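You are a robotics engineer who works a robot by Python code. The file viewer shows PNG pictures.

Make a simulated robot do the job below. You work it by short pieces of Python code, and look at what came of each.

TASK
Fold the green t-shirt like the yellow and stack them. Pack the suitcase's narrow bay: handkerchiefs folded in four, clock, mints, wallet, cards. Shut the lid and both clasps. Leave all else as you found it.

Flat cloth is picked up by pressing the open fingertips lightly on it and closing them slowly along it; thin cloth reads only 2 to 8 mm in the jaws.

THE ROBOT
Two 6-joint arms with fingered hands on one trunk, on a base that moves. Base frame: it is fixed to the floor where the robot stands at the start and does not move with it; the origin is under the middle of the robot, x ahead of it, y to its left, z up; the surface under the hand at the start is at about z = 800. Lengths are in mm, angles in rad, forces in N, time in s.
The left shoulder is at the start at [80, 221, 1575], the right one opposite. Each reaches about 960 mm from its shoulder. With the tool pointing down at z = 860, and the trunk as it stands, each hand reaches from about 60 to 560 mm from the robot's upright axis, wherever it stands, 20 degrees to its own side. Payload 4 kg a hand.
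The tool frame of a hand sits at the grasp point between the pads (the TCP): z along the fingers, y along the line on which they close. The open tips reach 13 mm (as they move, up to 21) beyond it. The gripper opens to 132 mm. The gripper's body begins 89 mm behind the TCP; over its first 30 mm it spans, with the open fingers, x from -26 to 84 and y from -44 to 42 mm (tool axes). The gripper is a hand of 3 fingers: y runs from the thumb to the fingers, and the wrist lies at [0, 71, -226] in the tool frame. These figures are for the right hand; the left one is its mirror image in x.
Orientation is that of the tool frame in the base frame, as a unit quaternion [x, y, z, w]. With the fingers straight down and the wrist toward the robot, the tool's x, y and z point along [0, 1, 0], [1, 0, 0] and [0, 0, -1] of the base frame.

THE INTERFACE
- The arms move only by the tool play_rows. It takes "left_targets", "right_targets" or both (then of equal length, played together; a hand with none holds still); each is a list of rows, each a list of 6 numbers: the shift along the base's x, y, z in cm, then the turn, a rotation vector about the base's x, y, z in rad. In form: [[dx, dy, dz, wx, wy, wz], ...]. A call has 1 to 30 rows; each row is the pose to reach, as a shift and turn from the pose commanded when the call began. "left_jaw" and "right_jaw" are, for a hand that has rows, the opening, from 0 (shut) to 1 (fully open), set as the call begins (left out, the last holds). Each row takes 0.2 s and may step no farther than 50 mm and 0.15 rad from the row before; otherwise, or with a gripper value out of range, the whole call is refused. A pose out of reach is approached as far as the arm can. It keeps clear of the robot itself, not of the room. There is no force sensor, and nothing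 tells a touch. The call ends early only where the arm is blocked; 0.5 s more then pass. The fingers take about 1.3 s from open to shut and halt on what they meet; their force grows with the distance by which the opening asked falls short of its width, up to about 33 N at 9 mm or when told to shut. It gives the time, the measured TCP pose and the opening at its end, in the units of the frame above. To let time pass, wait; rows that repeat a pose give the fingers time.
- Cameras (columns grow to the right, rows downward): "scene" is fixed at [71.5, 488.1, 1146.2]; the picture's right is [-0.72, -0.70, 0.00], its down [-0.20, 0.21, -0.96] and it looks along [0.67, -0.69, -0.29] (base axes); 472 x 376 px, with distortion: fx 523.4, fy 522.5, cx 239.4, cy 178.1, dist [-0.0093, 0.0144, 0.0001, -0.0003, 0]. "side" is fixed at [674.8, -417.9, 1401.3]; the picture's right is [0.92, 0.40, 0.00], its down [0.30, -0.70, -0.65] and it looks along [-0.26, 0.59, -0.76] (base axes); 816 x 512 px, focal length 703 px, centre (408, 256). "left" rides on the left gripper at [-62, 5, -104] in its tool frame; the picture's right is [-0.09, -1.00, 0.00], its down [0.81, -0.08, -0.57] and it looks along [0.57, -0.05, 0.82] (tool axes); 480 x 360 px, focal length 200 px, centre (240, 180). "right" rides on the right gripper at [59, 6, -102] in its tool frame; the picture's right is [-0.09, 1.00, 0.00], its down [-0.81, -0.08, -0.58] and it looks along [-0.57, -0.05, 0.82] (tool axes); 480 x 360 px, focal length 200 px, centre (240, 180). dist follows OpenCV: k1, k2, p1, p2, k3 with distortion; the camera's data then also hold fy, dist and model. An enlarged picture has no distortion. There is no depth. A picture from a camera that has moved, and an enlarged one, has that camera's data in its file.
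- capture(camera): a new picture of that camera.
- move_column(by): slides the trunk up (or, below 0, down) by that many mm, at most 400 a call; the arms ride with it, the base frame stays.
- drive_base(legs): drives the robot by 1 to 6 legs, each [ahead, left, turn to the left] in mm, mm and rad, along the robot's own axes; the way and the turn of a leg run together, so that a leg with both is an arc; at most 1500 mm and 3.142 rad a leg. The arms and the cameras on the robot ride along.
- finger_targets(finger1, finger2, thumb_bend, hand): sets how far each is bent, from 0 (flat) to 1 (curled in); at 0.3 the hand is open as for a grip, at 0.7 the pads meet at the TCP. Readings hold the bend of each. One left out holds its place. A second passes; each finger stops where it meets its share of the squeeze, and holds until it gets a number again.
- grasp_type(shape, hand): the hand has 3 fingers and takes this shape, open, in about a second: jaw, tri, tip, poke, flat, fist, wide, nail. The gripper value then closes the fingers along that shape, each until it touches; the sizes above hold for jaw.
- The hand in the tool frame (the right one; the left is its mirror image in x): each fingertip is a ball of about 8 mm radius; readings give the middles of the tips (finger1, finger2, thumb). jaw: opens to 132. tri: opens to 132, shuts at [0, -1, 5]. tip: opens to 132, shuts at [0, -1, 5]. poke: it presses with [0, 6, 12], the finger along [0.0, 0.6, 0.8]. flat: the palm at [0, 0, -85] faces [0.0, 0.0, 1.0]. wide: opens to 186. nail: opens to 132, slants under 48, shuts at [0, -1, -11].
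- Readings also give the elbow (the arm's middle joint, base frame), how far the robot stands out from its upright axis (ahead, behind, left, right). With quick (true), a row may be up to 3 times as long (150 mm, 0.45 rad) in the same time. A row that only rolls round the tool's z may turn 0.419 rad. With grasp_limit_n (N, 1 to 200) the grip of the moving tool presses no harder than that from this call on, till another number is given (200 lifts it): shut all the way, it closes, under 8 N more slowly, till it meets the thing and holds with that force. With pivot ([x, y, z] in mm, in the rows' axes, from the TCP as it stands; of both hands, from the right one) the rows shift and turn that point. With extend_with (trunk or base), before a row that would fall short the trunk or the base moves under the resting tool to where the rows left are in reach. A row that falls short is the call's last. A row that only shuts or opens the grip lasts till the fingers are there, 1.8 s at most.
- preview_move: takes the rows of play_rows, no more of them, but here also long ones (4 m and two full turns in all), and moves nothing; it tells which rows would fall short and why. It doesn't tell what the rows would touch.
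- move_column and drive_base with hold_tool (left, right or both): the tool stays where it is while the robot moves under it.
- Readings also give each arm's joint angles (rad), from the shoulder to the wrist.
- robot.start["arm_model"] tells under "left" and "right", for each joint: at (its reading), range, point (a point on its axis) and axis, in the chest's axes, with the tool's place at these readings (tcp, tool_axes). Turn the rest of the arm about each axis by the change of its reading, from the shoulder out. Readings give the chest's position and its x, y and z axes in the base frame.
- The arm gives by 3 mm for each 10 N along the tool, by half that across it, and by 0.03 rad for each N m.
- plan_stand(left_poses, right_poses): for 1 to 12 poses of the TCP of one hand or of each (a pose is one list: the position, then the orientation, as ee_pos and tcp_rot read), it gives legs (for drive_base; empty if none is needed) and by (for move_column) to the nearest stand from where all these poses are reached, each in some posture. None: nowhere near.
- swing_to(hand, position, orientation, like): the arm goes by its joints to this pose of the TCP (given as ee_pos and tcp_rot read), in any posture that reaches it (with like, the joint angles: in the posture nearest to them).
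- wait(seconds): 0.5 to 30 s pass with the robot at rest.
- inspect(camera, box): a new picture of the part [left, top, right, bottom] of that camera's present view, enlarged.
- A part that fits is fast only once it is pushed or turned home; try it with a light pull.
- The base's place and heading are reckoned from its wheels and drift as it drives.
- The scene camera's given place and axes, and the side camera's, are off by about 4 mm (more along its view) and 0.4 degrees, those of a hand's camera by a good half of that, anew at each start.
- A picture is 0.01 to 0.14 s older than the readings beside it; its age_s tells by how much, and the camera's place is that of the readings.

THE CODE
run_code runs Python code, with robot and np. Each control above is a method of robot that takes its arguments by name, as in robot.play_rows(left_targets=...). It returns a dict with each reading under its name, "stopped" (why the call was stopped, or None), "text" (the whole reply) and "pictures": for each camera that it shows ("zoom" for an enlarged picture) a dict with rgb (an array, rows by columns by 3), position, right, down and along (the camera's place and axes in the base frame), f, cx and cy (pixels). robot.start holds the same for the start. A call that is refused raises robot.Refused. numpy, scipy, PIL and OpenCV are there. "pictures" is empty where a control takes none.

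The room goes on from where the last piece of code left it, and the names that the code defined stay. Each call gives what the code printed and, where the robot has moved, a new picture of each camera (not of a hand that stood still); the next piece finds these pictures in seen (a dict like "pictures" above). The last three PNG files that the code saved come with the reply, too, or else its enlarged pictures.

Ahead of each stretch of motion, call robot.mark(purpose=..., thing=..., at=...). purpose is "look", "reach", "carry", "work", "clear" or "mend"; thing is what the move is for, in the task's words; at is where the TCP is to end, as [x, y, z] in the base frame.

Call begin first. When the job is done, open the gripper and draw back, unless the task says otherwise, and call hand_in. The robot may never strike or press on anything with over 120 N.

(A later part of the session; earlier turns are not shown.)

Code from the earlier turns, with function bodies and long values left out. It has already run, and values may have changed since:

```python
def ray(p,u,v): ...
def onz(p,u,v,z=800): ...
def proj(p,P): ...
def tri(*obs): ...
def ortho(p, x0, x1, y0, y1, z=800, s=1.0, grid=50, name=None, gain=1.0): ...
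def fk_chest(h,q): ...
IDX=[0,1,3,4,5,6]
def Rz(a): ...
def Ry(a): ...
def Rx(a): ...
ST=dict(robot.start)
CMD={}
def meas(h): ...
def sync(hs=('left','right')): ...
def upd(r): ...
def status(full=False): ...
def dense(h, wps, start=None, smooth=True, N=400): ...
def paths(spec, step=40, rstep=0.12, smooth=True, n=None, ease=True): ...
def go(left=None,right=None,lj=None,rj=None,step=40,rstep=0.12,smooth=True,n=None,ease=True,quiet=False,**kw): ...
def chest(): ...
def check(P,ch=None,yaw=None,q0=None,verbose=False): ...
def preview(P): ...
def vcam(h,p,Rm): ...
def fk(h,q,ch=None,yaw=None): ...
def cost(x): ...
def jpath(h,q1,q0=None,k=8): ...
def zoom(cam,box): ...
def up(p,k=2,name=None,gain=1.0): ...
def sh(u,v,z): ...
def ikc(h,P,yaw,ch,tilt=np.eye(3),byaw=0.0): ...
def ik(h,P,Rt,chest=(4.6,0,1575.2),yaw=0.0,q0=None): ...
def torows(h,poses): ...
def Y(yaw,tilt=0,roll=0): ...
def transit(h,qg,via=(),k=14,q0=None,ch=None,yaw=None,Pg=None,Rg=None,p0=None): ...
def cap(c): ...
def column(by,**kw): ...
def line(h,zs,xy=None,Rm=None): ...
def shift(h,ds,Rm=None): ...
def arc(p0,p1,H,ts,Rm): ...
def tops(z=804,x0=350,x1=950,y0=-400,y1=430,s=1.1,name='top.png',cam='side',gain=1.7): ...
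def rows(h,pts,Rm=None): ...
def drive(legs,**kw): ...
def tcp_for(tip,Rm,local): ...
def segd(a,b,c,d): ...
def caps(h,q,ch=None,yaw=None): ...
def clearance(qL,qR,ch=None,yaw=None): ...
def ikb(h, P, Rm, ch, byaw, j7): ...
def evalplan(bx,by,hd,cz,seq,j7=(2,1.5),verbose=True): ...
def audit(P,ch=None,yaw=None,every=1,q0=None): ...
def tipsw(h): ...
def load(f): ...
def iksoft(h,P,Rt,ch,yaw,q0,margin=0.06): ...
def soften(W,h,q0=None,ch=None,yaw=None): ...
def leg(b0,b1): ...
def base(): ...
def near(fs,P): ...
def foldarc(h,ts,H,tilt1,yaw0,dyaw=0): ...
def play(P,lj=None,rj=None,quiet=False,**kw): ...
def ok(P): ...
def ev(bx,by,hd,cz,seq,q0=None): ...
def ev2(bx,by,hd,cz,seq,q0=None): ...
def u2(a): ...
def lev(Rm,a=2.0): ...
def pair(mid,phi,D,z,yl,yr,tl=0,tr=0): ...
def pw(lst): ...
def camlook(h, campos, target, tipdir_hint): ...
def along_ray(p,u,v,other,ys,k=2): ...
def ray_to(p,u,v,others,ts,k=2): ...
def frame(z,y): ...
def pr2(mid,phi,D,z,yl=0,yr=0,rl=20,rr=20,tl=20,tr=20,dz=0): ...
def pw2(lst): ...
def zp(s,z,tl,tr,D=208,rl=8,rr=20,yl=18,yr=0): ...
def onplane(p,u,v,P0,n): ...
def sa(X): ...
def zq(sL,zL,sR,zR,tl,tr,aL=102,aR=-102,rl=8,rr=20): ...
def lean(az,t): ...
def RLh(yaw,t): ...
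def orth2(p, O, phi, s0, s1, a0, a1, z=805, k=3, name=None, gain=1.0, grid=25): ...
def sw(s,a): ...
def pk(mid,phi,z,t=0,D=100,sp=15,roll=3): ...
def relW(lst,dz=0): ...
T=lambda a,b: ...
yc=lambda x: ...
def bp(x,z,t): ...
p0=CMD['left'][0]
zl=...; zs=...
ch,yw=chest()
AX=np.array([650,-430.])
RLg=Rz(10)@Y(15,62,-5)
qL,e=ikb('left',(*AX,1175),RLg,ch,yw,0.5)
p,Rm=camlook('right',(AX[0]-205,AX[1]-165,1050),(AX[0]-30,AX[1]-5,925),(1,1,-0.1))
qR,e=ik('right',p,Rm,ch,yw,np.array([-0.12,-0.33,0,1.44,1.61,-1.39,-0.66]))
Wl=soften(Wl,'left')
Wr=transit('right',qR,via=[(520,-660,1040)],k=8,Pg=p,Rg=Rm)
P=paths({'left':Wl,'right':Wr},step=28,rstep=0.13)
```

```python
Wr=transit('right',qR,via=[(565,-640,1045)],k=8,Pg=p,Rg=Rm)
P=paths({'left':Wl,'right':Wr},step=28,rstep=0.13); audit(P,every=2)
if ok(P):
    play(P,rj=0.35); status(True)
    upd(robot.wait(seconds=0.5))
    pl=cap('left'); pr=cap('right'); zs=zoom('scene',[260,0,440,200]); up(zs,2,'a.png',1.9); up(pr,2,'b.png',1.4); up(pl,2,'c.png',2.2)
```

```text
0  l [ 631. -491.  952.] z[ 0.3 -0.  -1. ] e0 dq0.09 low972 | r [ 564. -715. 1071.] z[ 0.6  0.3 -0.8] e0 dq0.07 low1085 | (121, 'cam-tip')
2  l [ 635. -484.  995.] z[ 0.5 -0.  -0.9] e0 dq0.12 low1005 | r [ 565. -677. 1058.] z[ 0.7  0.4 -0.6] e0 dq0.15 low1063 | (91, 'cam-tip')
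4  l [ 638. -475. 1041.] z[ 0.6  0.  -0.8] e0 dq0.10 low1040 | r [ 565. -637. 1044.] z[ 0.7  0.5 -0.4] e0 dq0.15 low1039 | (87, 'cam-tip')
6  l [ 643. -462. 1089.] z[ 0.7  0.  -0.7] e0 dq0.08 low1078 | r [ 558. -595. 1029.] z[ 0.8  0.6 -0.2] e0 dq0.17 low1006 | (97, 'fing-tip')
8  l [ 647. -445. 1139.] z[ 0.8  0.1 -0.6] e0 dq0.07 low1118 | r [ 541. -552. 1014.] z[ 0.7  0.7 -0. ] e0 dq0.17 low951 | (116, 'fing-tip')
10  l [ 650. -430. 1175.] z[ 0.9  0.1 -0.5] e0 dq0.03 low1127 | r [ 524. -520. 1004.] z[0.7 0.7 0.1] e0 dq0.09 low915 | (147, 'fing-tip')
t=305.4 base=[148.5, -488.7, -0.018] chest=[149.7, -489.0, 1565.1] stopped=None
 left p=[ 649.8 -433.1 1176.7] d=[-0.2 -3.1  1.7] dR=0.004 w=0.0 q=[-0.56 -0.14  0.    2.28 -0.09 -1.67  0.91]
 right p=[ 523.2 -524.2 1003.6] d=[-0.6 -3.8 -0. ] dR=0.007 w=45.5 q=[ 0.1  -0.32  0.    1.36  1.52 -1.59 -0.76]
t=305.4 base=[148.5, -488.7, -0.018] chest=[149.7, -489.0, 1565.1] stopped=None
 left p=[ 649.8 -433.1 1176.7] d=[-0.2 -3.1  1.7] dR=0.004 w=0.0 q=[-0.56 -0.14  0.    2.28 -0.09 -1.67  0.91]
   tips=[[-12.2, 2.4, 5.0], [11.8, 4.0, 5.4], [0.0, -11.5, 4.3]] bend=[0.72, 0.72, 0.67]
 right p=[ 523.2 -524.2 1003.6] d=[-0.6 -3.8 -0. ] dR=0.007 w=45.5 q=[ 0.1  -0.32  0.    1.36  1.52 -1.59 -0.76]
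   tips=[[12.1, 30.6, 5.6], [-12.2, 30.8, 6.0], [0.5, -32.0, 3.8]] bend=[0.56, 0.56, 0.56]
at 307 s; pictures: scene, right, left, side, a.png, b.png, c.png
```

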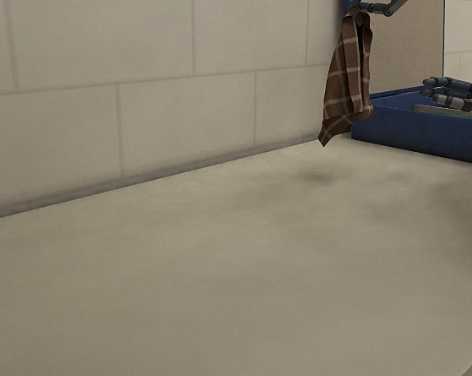

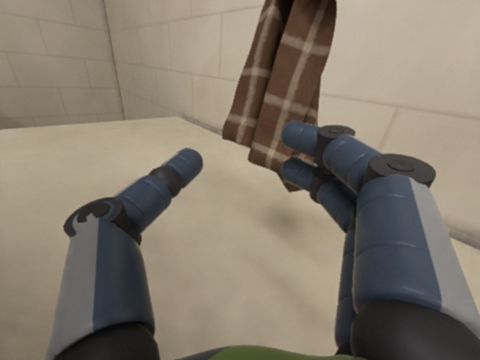

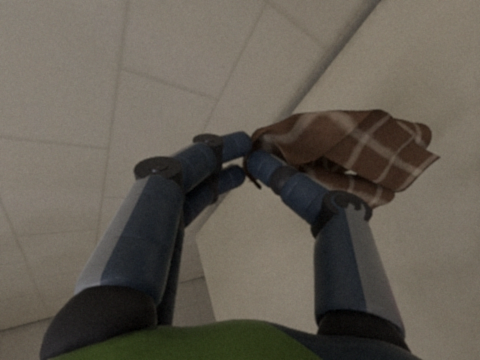

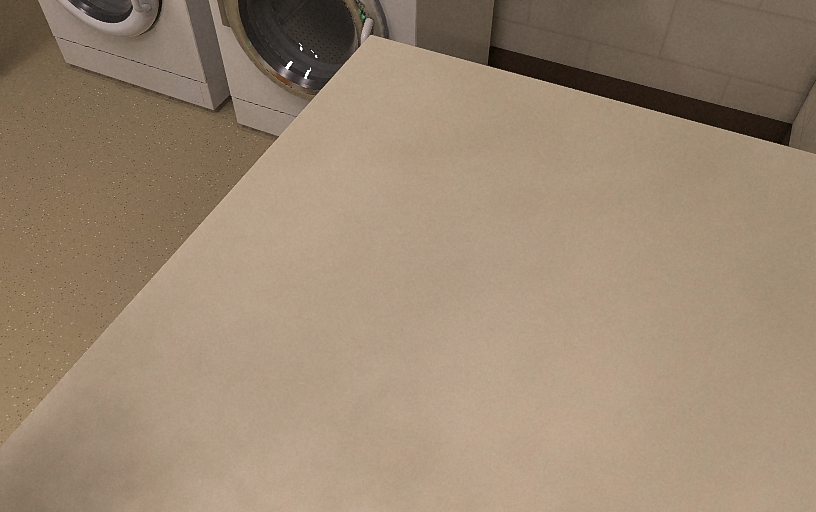

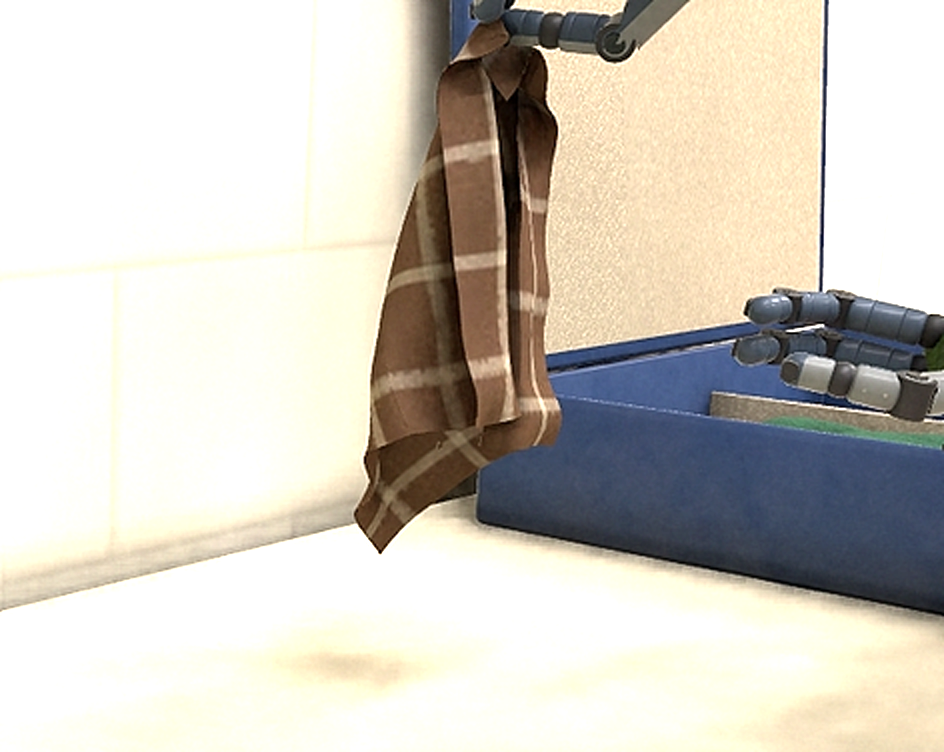

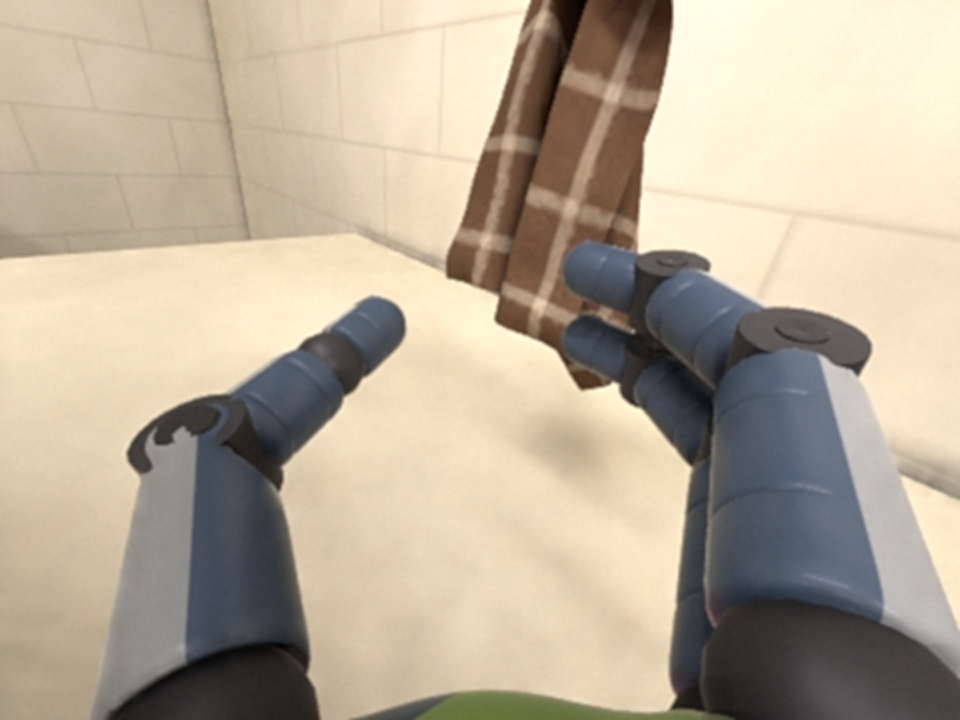

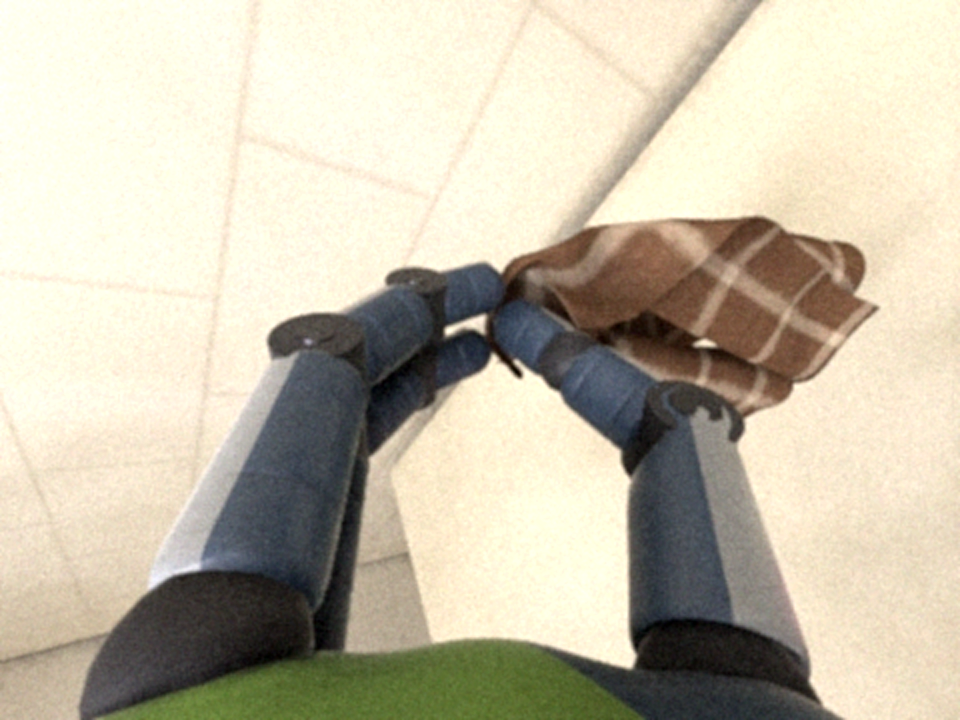

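```python
zl=zoom('left',[300,90,460,220]); zr=zoom('right',[205,40,365,205]); zs=zoom('scene',[305,70,390,150])
up(zl,2,'a.png',2.6); up(zr,2,'b.png',1.6); up(zs,2,'c.png',2.3)
```

```text
at 308 s; pictures: a.png, b.png, c.png
```

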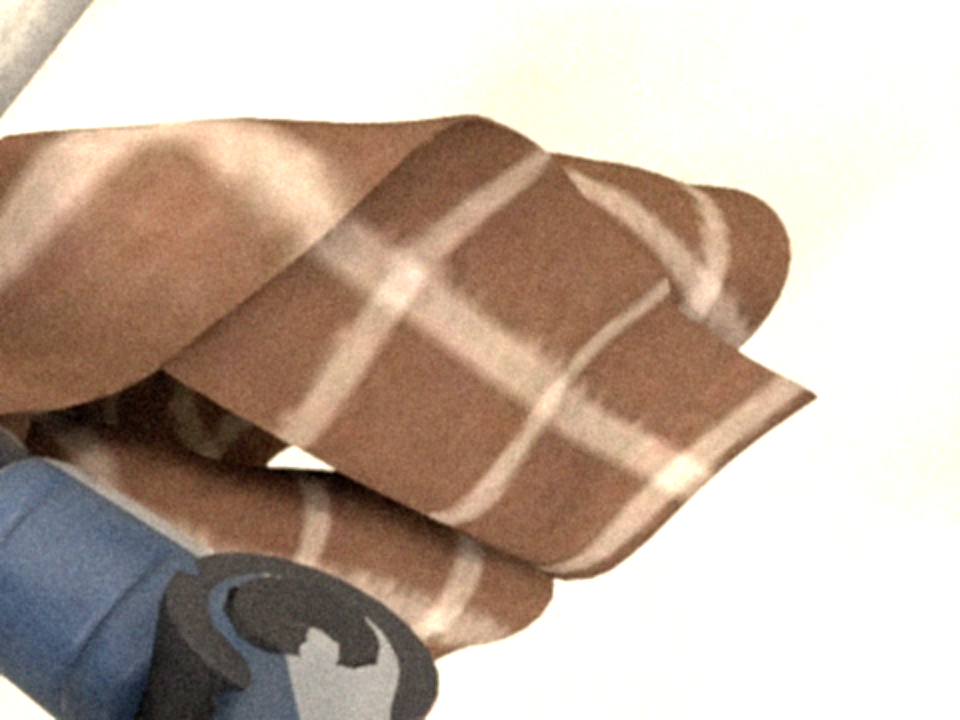

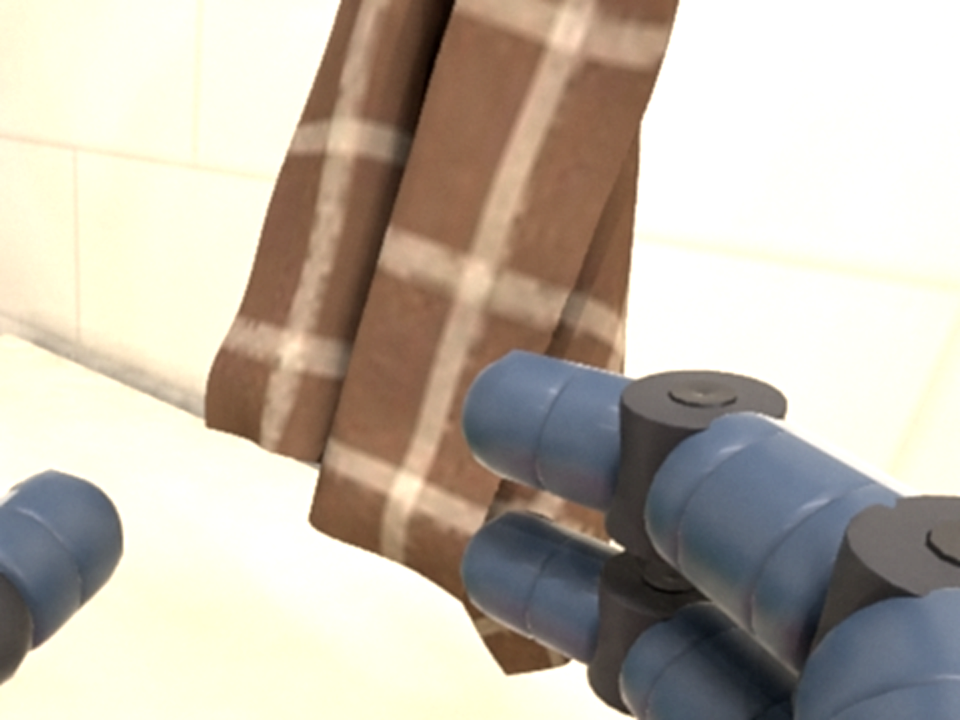

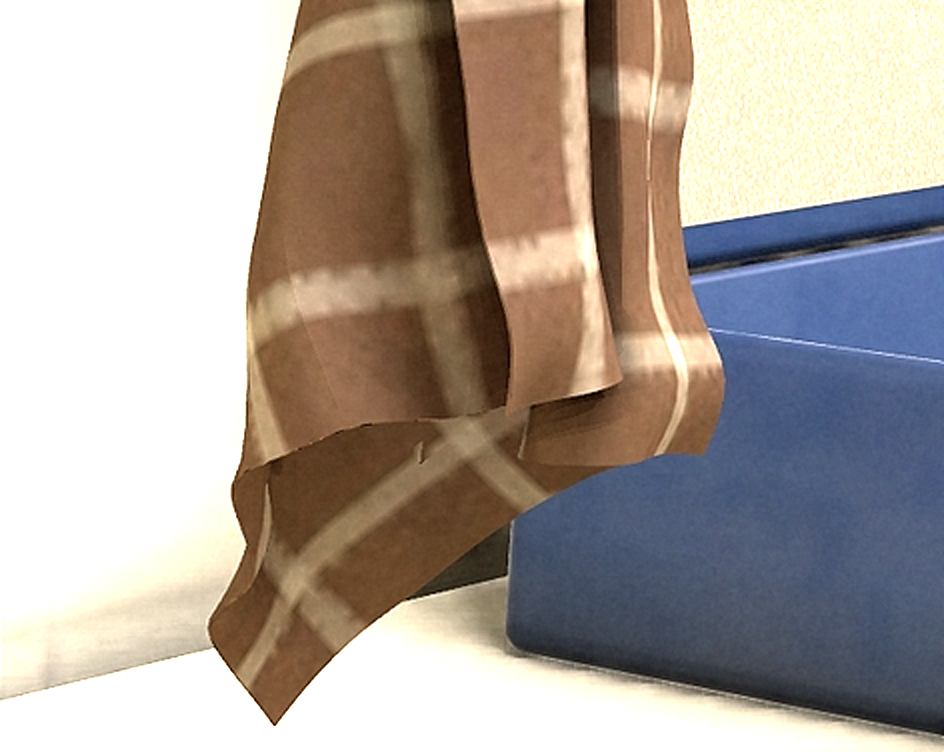

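```python
def T3(*a): 
    X,r=tri(*[(p,u/2,v/2) for p,u,v in a]); return np.round(X,1),r
print('cross5',T3((zl,683,470),(zr,403,490)),T3((zl,683,470),(zr,403,490),(zs,675,352)))
print('cross4',T3((zl,550,398),(zr,473,275)),T3((zl,550,398),(zr,473,275),(zs,653,97)))
print('cross3',T3((zl,402,283),(zr,568,33)))
print('corner',T3((zl,817,397),(zs,708,455)))
print('edge5',T3((zl,785,378),(zs,718,350)),'edge4',T3((zl,668,283),(zs,688,105)),T3((zl,668,283),(zr,560,310)))
print('fold bottom',T3((zl,560,578),(zr,310,522)), T3((zs,520,460),(zr,310,522)))
print('left panel corner',T3((zs,510,415),(zr,207,425)),'lowest',T3((zs,274,724),(zr,508,674)))
```

```text
cross5 (array([ 628.9, -466.3,  968. ]), [0.1, 0.1]) (array([ 628.5, -466.8,  970.1]), [0.2, 1.8, 1.7])
cross4 (array([ 640.3, -467.6, 1022.1]), [0.3, 0.3]) (array([ 639.7, -468.1, 1024.2]), [0.5, 2.0, 2.0])
cross3 (array([ 651.9, -472.6, 1073.3]), [0.5, 0.5])
corner (array([ 631. , -488. ,  945.9]), [0.2, 0.2])
edge5 (array([ 631.7, -488.5,  969.6]), [0.6, 0.6]) edge4 (array([ 643.7, -490.1, 1022.3]), [0.2, 0.2]) (array([ 644.8, -490.2, 1017.9]), [0.2, 0.2])
fold bottom (array([ 628.6, -433.6,  947.1]), [1.0, 1.0]) (array([ 639.3, -427. ,  947.1]), [5.0, 5.0])
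left panel corner (array([ 623.1, -392.8,  967. ]), [0.9, 0.9]) lowest (array([ 725.8, -462.2,  871.4]), [1.1, 1.1])
at 308 s; pictures: none, as the robot has not moved
```

```python
axm=meas('left')[0][:2]; rot=lambda X,a: np.r_[axm+Rz(a)[:2,:2]@(np.array(X[:2])-axm),X[2]]
Gp=rot((629.3,-470,971),-40); print(Gp)
az=53; Rg=frame((*(u2(az)*np.cos(np.radians(10))),-np.sin(np.radians(10))),(*u2(az-90),0))
pre=Gp-62*Rg[:,2]+[0,3.5,0]
P=paths({'left':[(CMD['left'][0],Rz(-40)@CMD['left'][1])],'right':[(pre,Rg)]},step=20,rstep=0.07); audit(P,every=3)
if ok(P):
    robot.mark(purpose='reach',thing='brown handkerchief',at=[*map(float,Gp)])
    play(P,rj=0.24); upd(robot.wait(seconds=0.6))
    zl=zoom('left',[300,90,460,220]); zr=zoom('right',[150,30,350,180]); zs=zoom('scene',[315,60,405,140])
    up(zl,2,'a.png',2.6); up(zr,2,'b.png',1.5); up(zs,2,'c.png',2.1)
```

```text
[ 610.36 -448.04  971.  ]
0  l [ 650. -430. 1175.] z[ 0.9  0.1 -0.5] e0 dq0.06 low1127 | r [ 527. -519. 1002.] z[0.7 0.7 0.1] e0 dq0.03 low917 | (147, 'fing-tip')
3  l [ 650. -430. 1175.] z[ 0.9 -0.1 -0.5] e0 dq0.09 low1128 | r [ 542. -511.  996.] z[0.7 0.7 0. ] e0 dq0.05 low927 | (151, 'fing-tip')
6  l [ 650. -430. 1175.] z[ 0.8 -0.3 -0.5] e0 dq0.09 low1128 | r [ 556. -503.  989.] z[ 0.6  0.8 -0.1] e0 dq0.05 low936 | (157, 'fing-tip')
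9  l [ 650. -430. 1175.] z[ 0.8 -0.5 -0.5] e0 dq0.09 low1127 | r [ 571. -495.  983.] z[ 0.6  0.8 -0.2] e0 dq0.04 low945 | (159, 'fing-cam')
10  l [ 650. -430. 1175.] z[ 0.7 -0.5 -0.5] e0 dq0.04 low1127 | r [ 574. -493.  982.] z[ 0.6  0.8 -0.2] e0 dq0.02 low946 | (158, 'fing-cam')
t=310.9 base=[148.5, -488.7, -0.018] chest=[150.4, -488.8, 1565.1] stopped=None
 left p=[ 649.5 -432.9 1176.7] d=[-0.5 -2.9  1.7] dR=0.004 w=0.0 q=[-0.16 -0.14  0.    2.29  0.38 -1.82 -0.  ]
 right p=[ 573.1 -497.   981.2] d=[-0.5 -3.7 -0.6] dR=0.007 w=32.5 q=[ 0.   -0.18  0.    1.35  1.41 -1.59 -0.3 ]
at 312 s; pictures: scene, right, left, side, a.png, b.png, c.png
```

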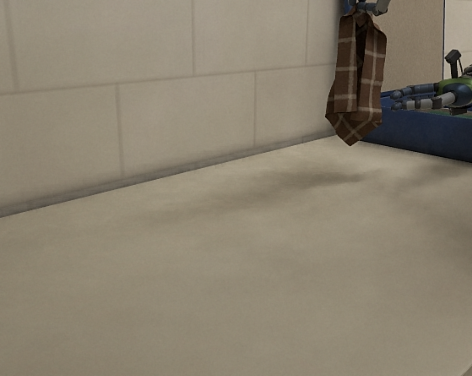

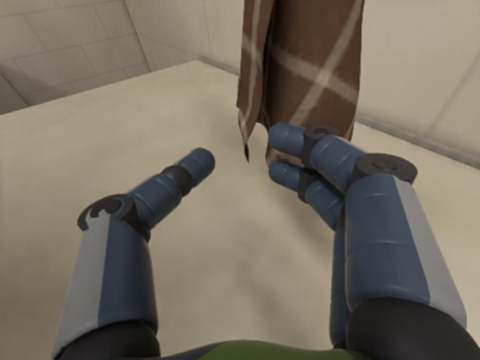

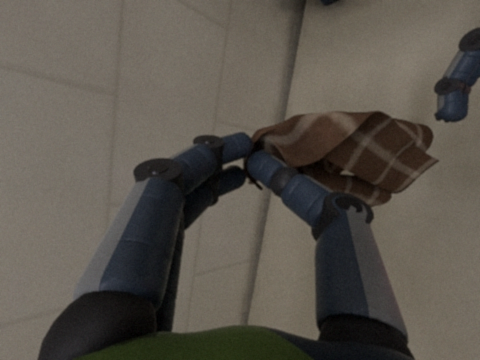

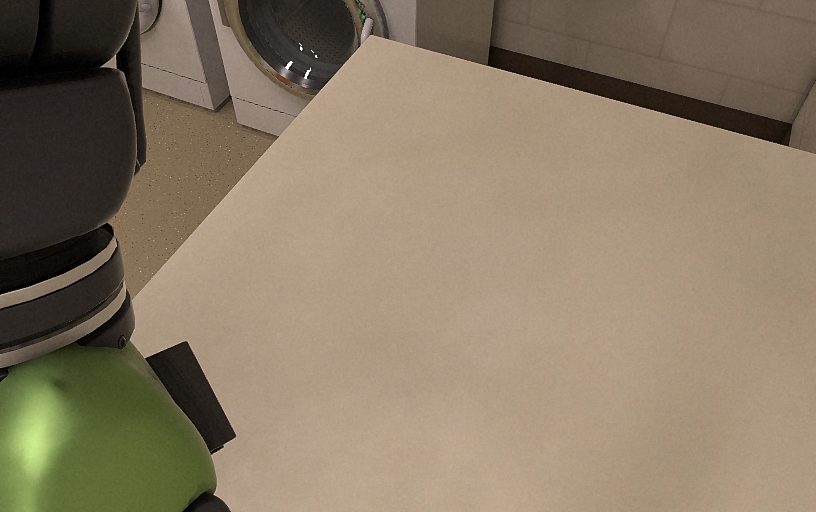

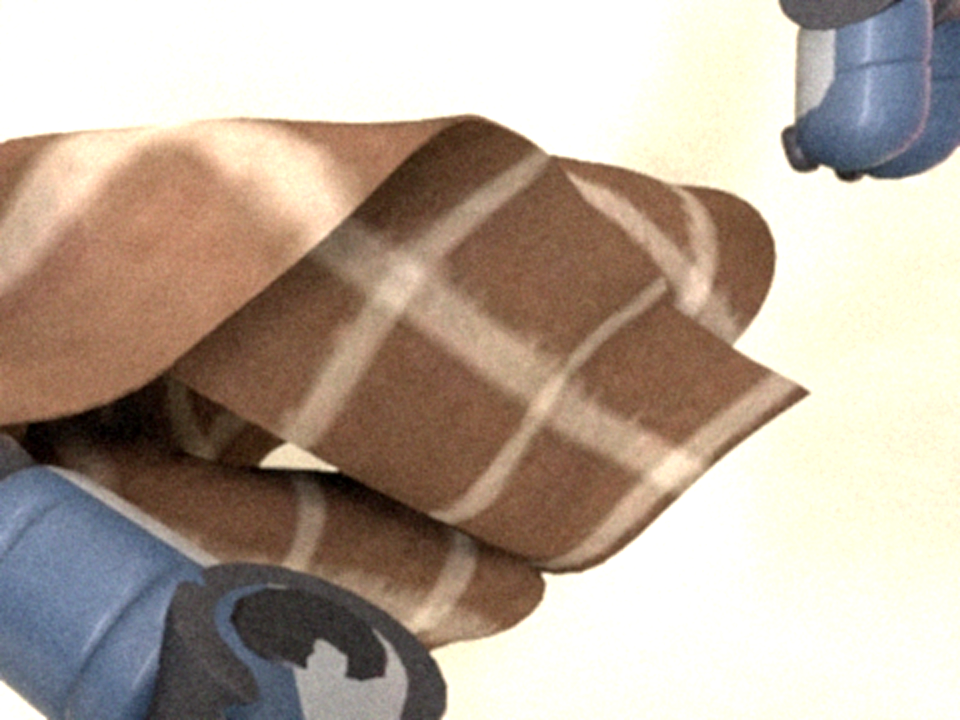

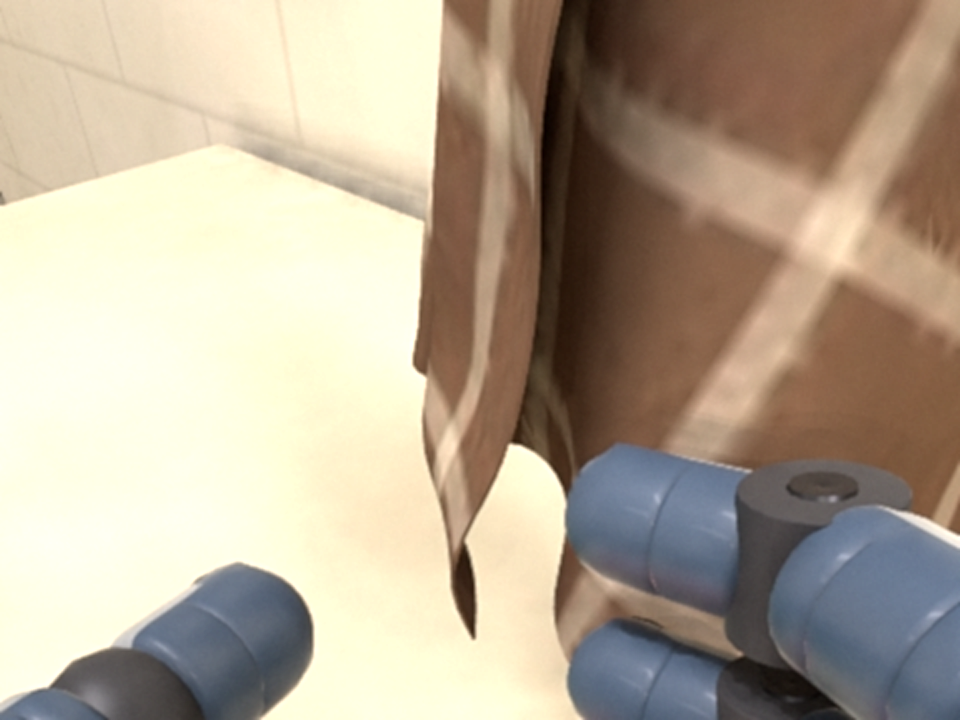

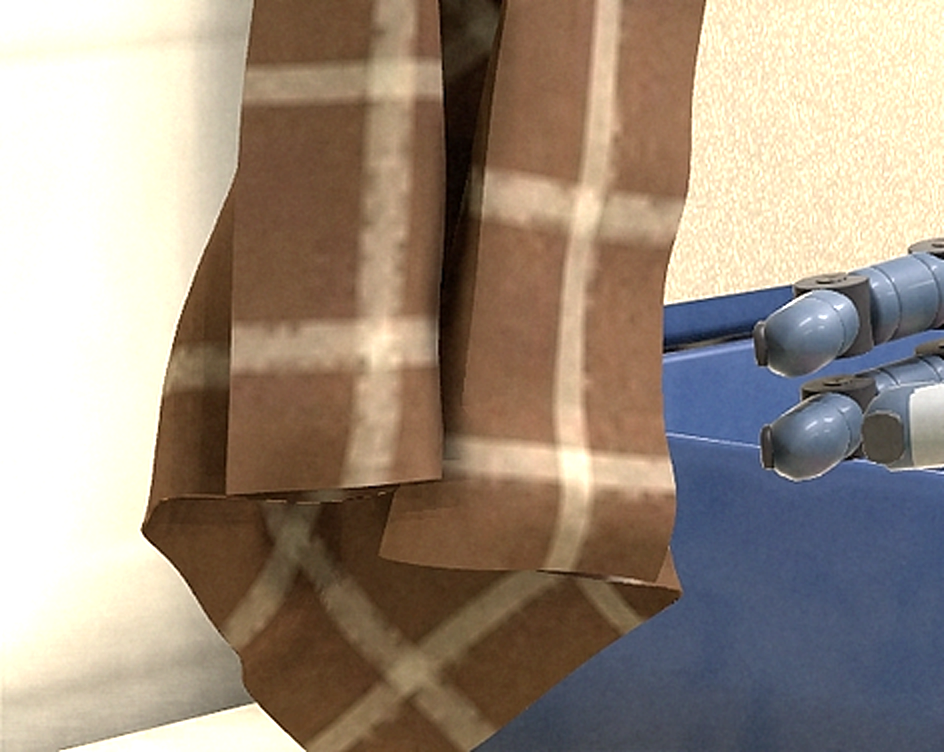

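```python
Xc,r=T3((zl,675,466),(zr,450,435),(zs,573,465)); print(Xc,r); Xk,r=T3((zl,810,392),(zr,474,638),(zs,657,581)); print(Xk,r)
Xe,r=T3((zl,778,375),(zr,462,530),(zs,673,478)); print(Xe,r)
pm,Rm_=meas('right'); print('tool frame',[np.round(Rm_.T@(X-pm),1) for X in (Xc,Xk,Xe)])
Xc2=T3((zr,450,435),(zs,573,465))[0]; print(np.round(Rm_.T@(Xc2-pm),1)); print(np.round(proj(zs,tipsw('right'))[0]*2))
print('next layer',T3((zr,835,232),(zs,290,520)),T3((zr,570,640),(zs,415,672)))
```

```text
[ 612.7 -447.1  971.4] [1.6, 1.2, 0.8]
[ 600.7 -465.7  944.9] [1.7, 1.3, 1.2]
[ 600.4 -466.3  967.7] [0.7, 0.6, 0.5]
tool frame [array([ 1.2,  1.4, 64.4]), array([-28.7,   2.8,  47.2]), array([-6.4,  3.1, 42.6])]
[ 1.3  2.6 64.4]
[[786. 350.]
 [796. 452.]
 [898. 439.]]
next layer (array([ 697.5, -457.6,  965.2]), [17.6, 17.6]) (array([ 644.9, -449.4,  916.1]), [7.0, 7.0])
at 312 s; pictures: none, as the robot has not moved
```

```python
pg=CMD['right'][0]+Rg@np.array([0,0,58.])
P=paths({'right':[(pg,Rg)]},step=18); play(P,quiet=True)
play({'right':[(pg,Rg)]*3},rj=0,grasp_limit_n=7.5); upd(robot.wait(seconds=0.8)); status(True)
zr=zoom('right',[150,50,350,200]); up(zr,2,'b.png',1.6); zs=zoom('scene',[315,60,405,140]); up(zs,2,'c.png',2.1)
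```

```text
t=316.5 base=[148.5, -488.7, -0.018] chest=[150.5, -488.7, 1565.1] stopped=None
 left p=[ 649.6 -432.8 1176.6] d=[-0.4 -2.8  1.6] dR=0.004 w=0.0 q=[-0.16 -0.14  0.    2.29  0.38 -1.82 -0.  ]
 right p=[ 608.  -452.2  971. ] d=[ 0.  -4.5 -0.7] dR=0.009 w=0.0 q=[-0.15 -0.07  0.    1.21  1.47 -1.45 -0.31]
t=317.6 base=[148.5, -488.7, -0.018] chest=[150.5, -488.7, 1565.1] stopped=None
 left p=[ 649.6 -432.8 1176.7] d=[-0.4 -2.8  1.7] dR=0.004 w=0.0 q=[-0.16 -0.14  0.    2.29  0.38 -1.82 -0.  ]
   tips=[[-12.2, 2.4, 5.0], [11.8, 4.0, 5.4], [0.0, -11.5, 4.3]] bend=[0.72, 0.72, 0.67]
 right p=[ 608.  -452.2  971. ] d=[ 0.  -4.5 -0.7] dR=0.009 w=0.0 q=[-0.15 -0.07  0.    1.21  1.47 -1.45 -0.31]
   tips=[[12.6, 7.0, 5.7], [-11.7, 4.0, 7.0], [-0.1, -8.8, 4.5]] bend=[0.7, 0.71, 0.7]
at 319 s; pictures: scene, right, side, b.png, c.png
```

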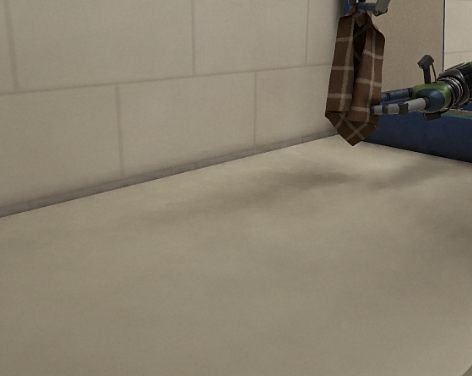

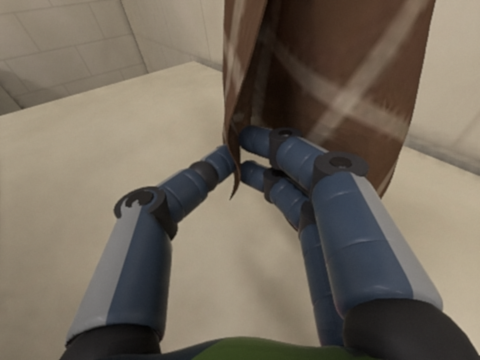

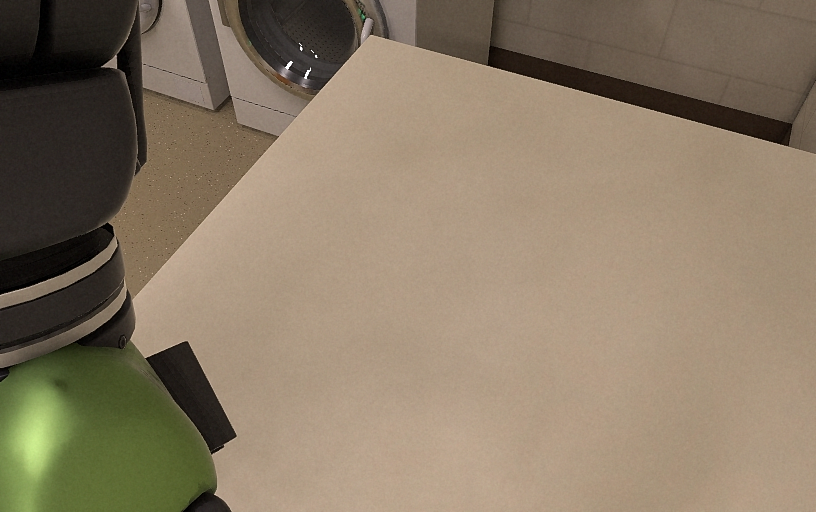

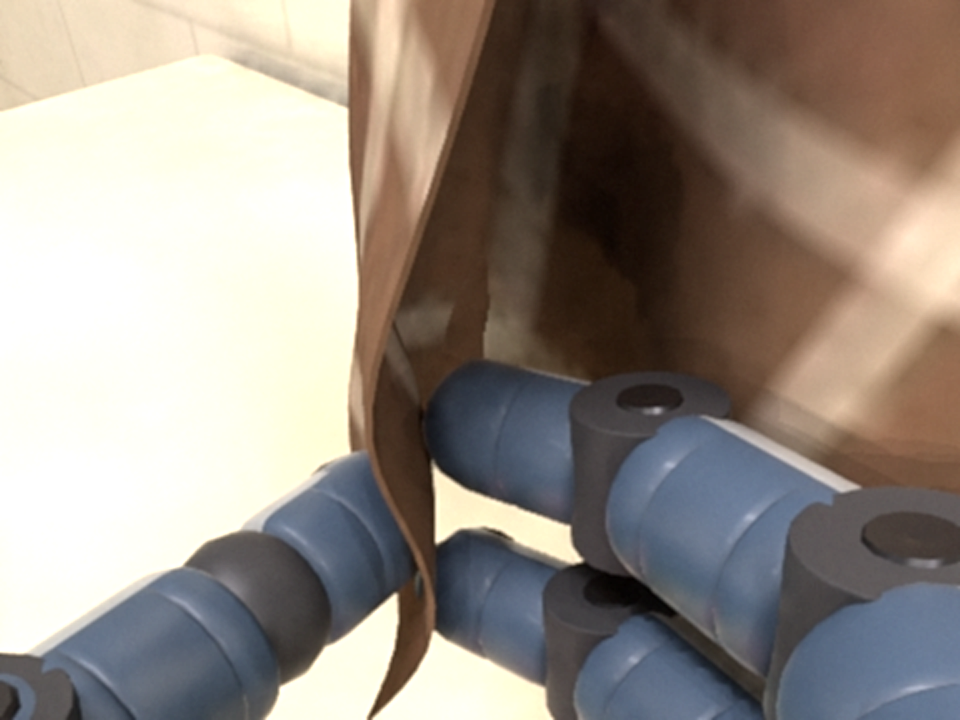

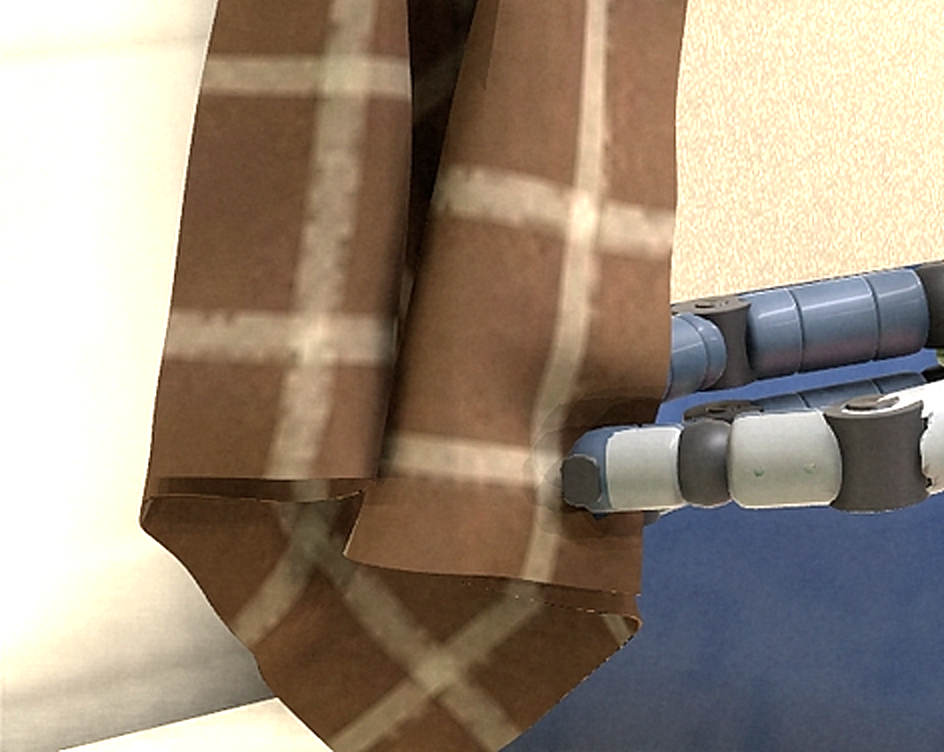

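```python
PHI=-52; f_=u2(PHI); a_=u2(PHI+90); O=np.array([562.,-488.])
def zq(sL,zL,sR,zR,tl,tr,aL=109,aR=-109,rl=8,rr=20,yl=8):
    return (np.array([*(O+sL*f_+aL*a_),zL]),Rz(PHI)@Y(yl,tl,-rl)),(np.array([*(O+sR*f_+aR*a_),zR]),Rz(PHI)@Y(0,tr,rr))
seqZ=[(-30,1075,-30,1095,54,28),(45,1005,45,1027,48,22),(122,942,122,964,42,22),(180,887,180,909,38,22),(100,870,85,890,30,15),(45,835,22,826,18,8)]
ch,yw=chest(); q={'left':np.array(ST['left_joint angles']),'right':np.array([-0.39,-0.25,0,2.25,0.56,-1.71,1.06])}
for a in seqZ:
    l,r=zq(*a); s=str(a)
    for h,w in (('left',l),('right',r)):
        q[h],e=ik(h,*w,ch,yw,q[h]); s+=' %s %s e%.0f q%s'%(h[0],np.round(w[0][:2]),e,np.round(q[h][IDX],2))
    print(s,clearance(q['left'],q['right']))
l3,r3=zq(-30,1078,-30,1098,54,28,106,-106)
l1=(np.array([648,-425,1158.]),Rz(-38)@Y(13,60,-6)); r1=(np.array([555,-490,1005.]),Rz(-42)@Y(0,8,62))
l2=(np.array([640,-410,1118.]),Rz(-46)@Y(10,57,-7)); r2=(np.array([495,-520,1055.]),Rz(-48)@Y(0,18,42))
P=paths({'left':[l1,l2,l3],'right':[r1,r2,r3]},step=25,rstep=0.11); audit(P,every=2); print([round(np.linalg.norm(a[0]-b[0])) for a,b in zip(P['left'],P['right'])]); print(ok(P))
```

```text
(-30, 1075, -30, 1095, 54, 28) l [ 629. -397.] e0 q[ 0.04 -0.09  1.98  0.36 -1.9  -0.69] r [ 458. -531.] e0 q[-0.87 -0.39  2.39  0.15 -1.63  1.75] (101, 'cam-cam')
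(45, 1005, 45, 1027, 48, 22) l [ 676. -456.] e0 q[-0.15  0.06  1.65  0.27 -1.75 -0.58] r [ 504. -591.] e0 q[-0.41 -0.42  2.22  0.4  -1.55  1.29] (104, 'cam-cam')
(122, 942, 122, 964, 42, 22) l [ 723. -517.] e0 q[-0.28  0.3   1.19  0.21 -1.59 -0.5 ] r [ 551. -651.] e0 q[-0.12 -0.34  1.98  0.45 -1.52  0.96] (101, 'cam-cam')
(180, 887, 180, 909, 38, 22) l [ 759. -563.] e0 q[-0.36  0.65  0.45  0.19 -1.26 -0.5 ] r [ 587. -697.] e0 q[ 0.05 -0.23  1.73  0.47 -1.48  0.74] (99, 'cam-cam')
(100, 870, 85, 890, 30, 15) l [ 709. -500.] e0 q[-0.31  0.44  0.8   0.1  -1.51 -0.49] r [ 528. -622.] e0 q[-0.15 -0.32  1.75  0.56 -1.4   0.87] (99, 'cam-cam')
(45, 835, 22, 826, 18, 8) l [ 676. -456.] e0 q[-0.3   0.5   0.6  -0.02 -1.55 -0.48] r [ 490. -572.] e0 q[-0.27 -0.3   1.52  0.69 -1.25  0.83] (98, 'cam-cam')
0  l [ 650. -430. 1173.] z[ 0.7 -0.5 -0.5] e0 dq0.05 low1127 | r [ 599. -456.  976.] z[ 0.6  0.8 -0.2] e0 dq0.11 low952 | (120, 'fing-cam')
2  l [ 649. -427. 1164.] z[ 0.7 -0.5 -0.5] e0 dq0.06 low1127 | r [ 571. -479.  994.] z[ 0.7  0.6 -0.4] e0 dq0.16 low986 | (117, 'fing-cam')
4  l [ 647. -423. 1151.] z[ 0.6 -0.6 -0.5] e0 dq0.06 low1127 | r [ 541. -498. 1015.] z[ 0.7  0.5 -0.5] e0 dq0.17 low1014 | (111, 'cam-cam')
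6  l [ 643. -415. 1131.] z[ 0.6 -0.6 -0.5] e0 dq0.07 low1109 | r [ 511. -514. 1040.] z[ 0.7  0.3 -0.6] e0 dq0.21 low1043 | (102, 'cam-cam')
8  l [ 638. -408. 1111.] z[ 0.5 -0.7 -0.5] e0 dq0.05 low1090 | r [ 488. -522. 1063.] z[ 0.7  0.1 -0.7] e0 dq0.22 low1069 | (99, 'cam-cam')
10  l [ 632. -403. 1092.] z[ 0.5 -0.7 -0.6] e0 dq0.05 low1073 | r [ 470. -528. 1084.] z[ 0.6 -0.  -0.8] e0 dq0.15 low1091 | (97, 'cam-cam')
12  l [ 627. -399. 1078.] z[ 0.4 -0.7 -0.6] e0 dq0.02 low1060 | r [ 460. -530. 1098.] z[ 0.5 -0.2 -0.8] e0 dq0.08 low1105 | (96, 'cam-cam')
[205, 199, 194, 191, 188, 187, 189, 192, 195, 200, 205, 211, 213]
True
at 322 s; pictures: scene, side
```

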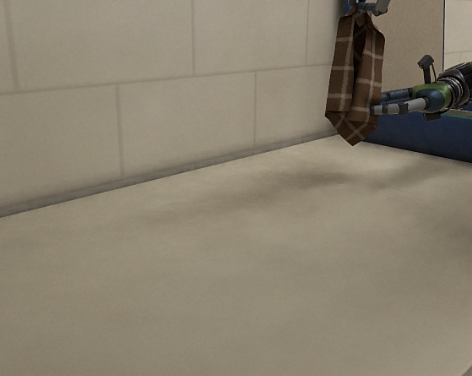

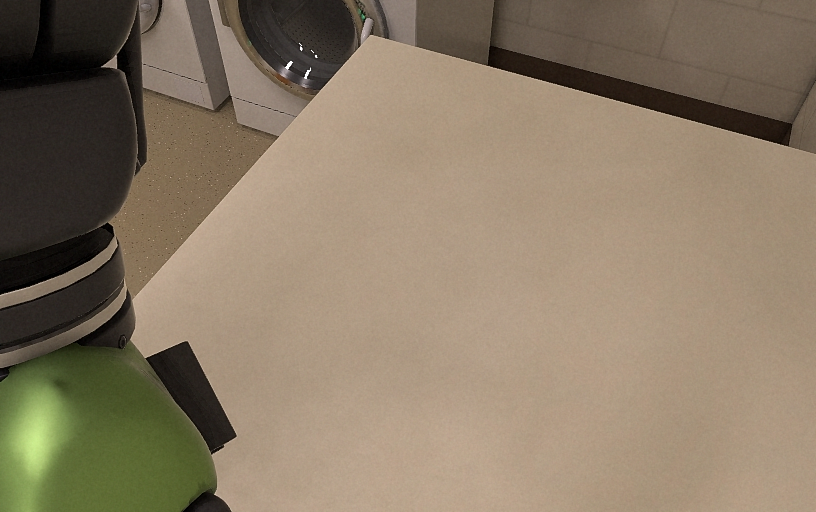

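```python
robot.mark(purpose='work',thing='brown handkerchief',at=[*map(float,l3[0])])
play(P); status(True); upd(robot.wait(seconds=0.5))
pl=cap('left'); pr=cap('right'); zs=zoom('scene',[290,25,472,205]); up(zs,2,'a.png',1.9); up(pr,2,'b.png',1.4); up(pl,2,'c.png',2.3)
```

```text
t=325.7 base=[148.5, -488.7, -0.018] chest=[149.9, -488.8, 1565.1] stopped=None
 left p=[ 626.9 -402.2 1079.5] d=[-0.2 -3.1  1.5] dR=0.005 w=0.0 q=[ 0.02 -0.1   0.    2.01  0.36 -1.92 -0.68]
 right p=[ 460.  -534.6 1097.7] d=[-0.  -5.  -0.3] dR=0.005 w=0.0 q=[-0.86 -0.39  0.    2.4   0.14 -1.64  1.75]
t=325.7 base=[148.5, -488.7, -0.018] chest=[149.9, -488.8, 1565.1] stopped=None
 left p=[ 626.9 -402.2 1079.5] d=[-0.2 -3.1  1.5] dR=0.005 w=0.0 q=[ 0.02 -0.1   0.    2.01  0.36 -1.92 -0.68]
   tips=[[-12.2, 2.4, 5.0], [11.8, 4.0, 5.4], [0.0, -11.5, 4.3]] bend=[0.72, 0.72, 0.67]
 right p=[ 460.  -534.6 1097.7] d=[-0.  -5.  -0.3] dR=0.005 w=0.0 q=[-0.86 -0.39  0.    2.4   0.14 -1.64  1.75]
   tips=[[11.7, 6.9, 7.0], [-11.7, 4.0, 7.0], [-0.1, -8.8, 4.5]] bend=[0.7, 0.71, 0.7]
at 327 s; pictures: scene, right, left, side, a.png, b.png, c.png
```

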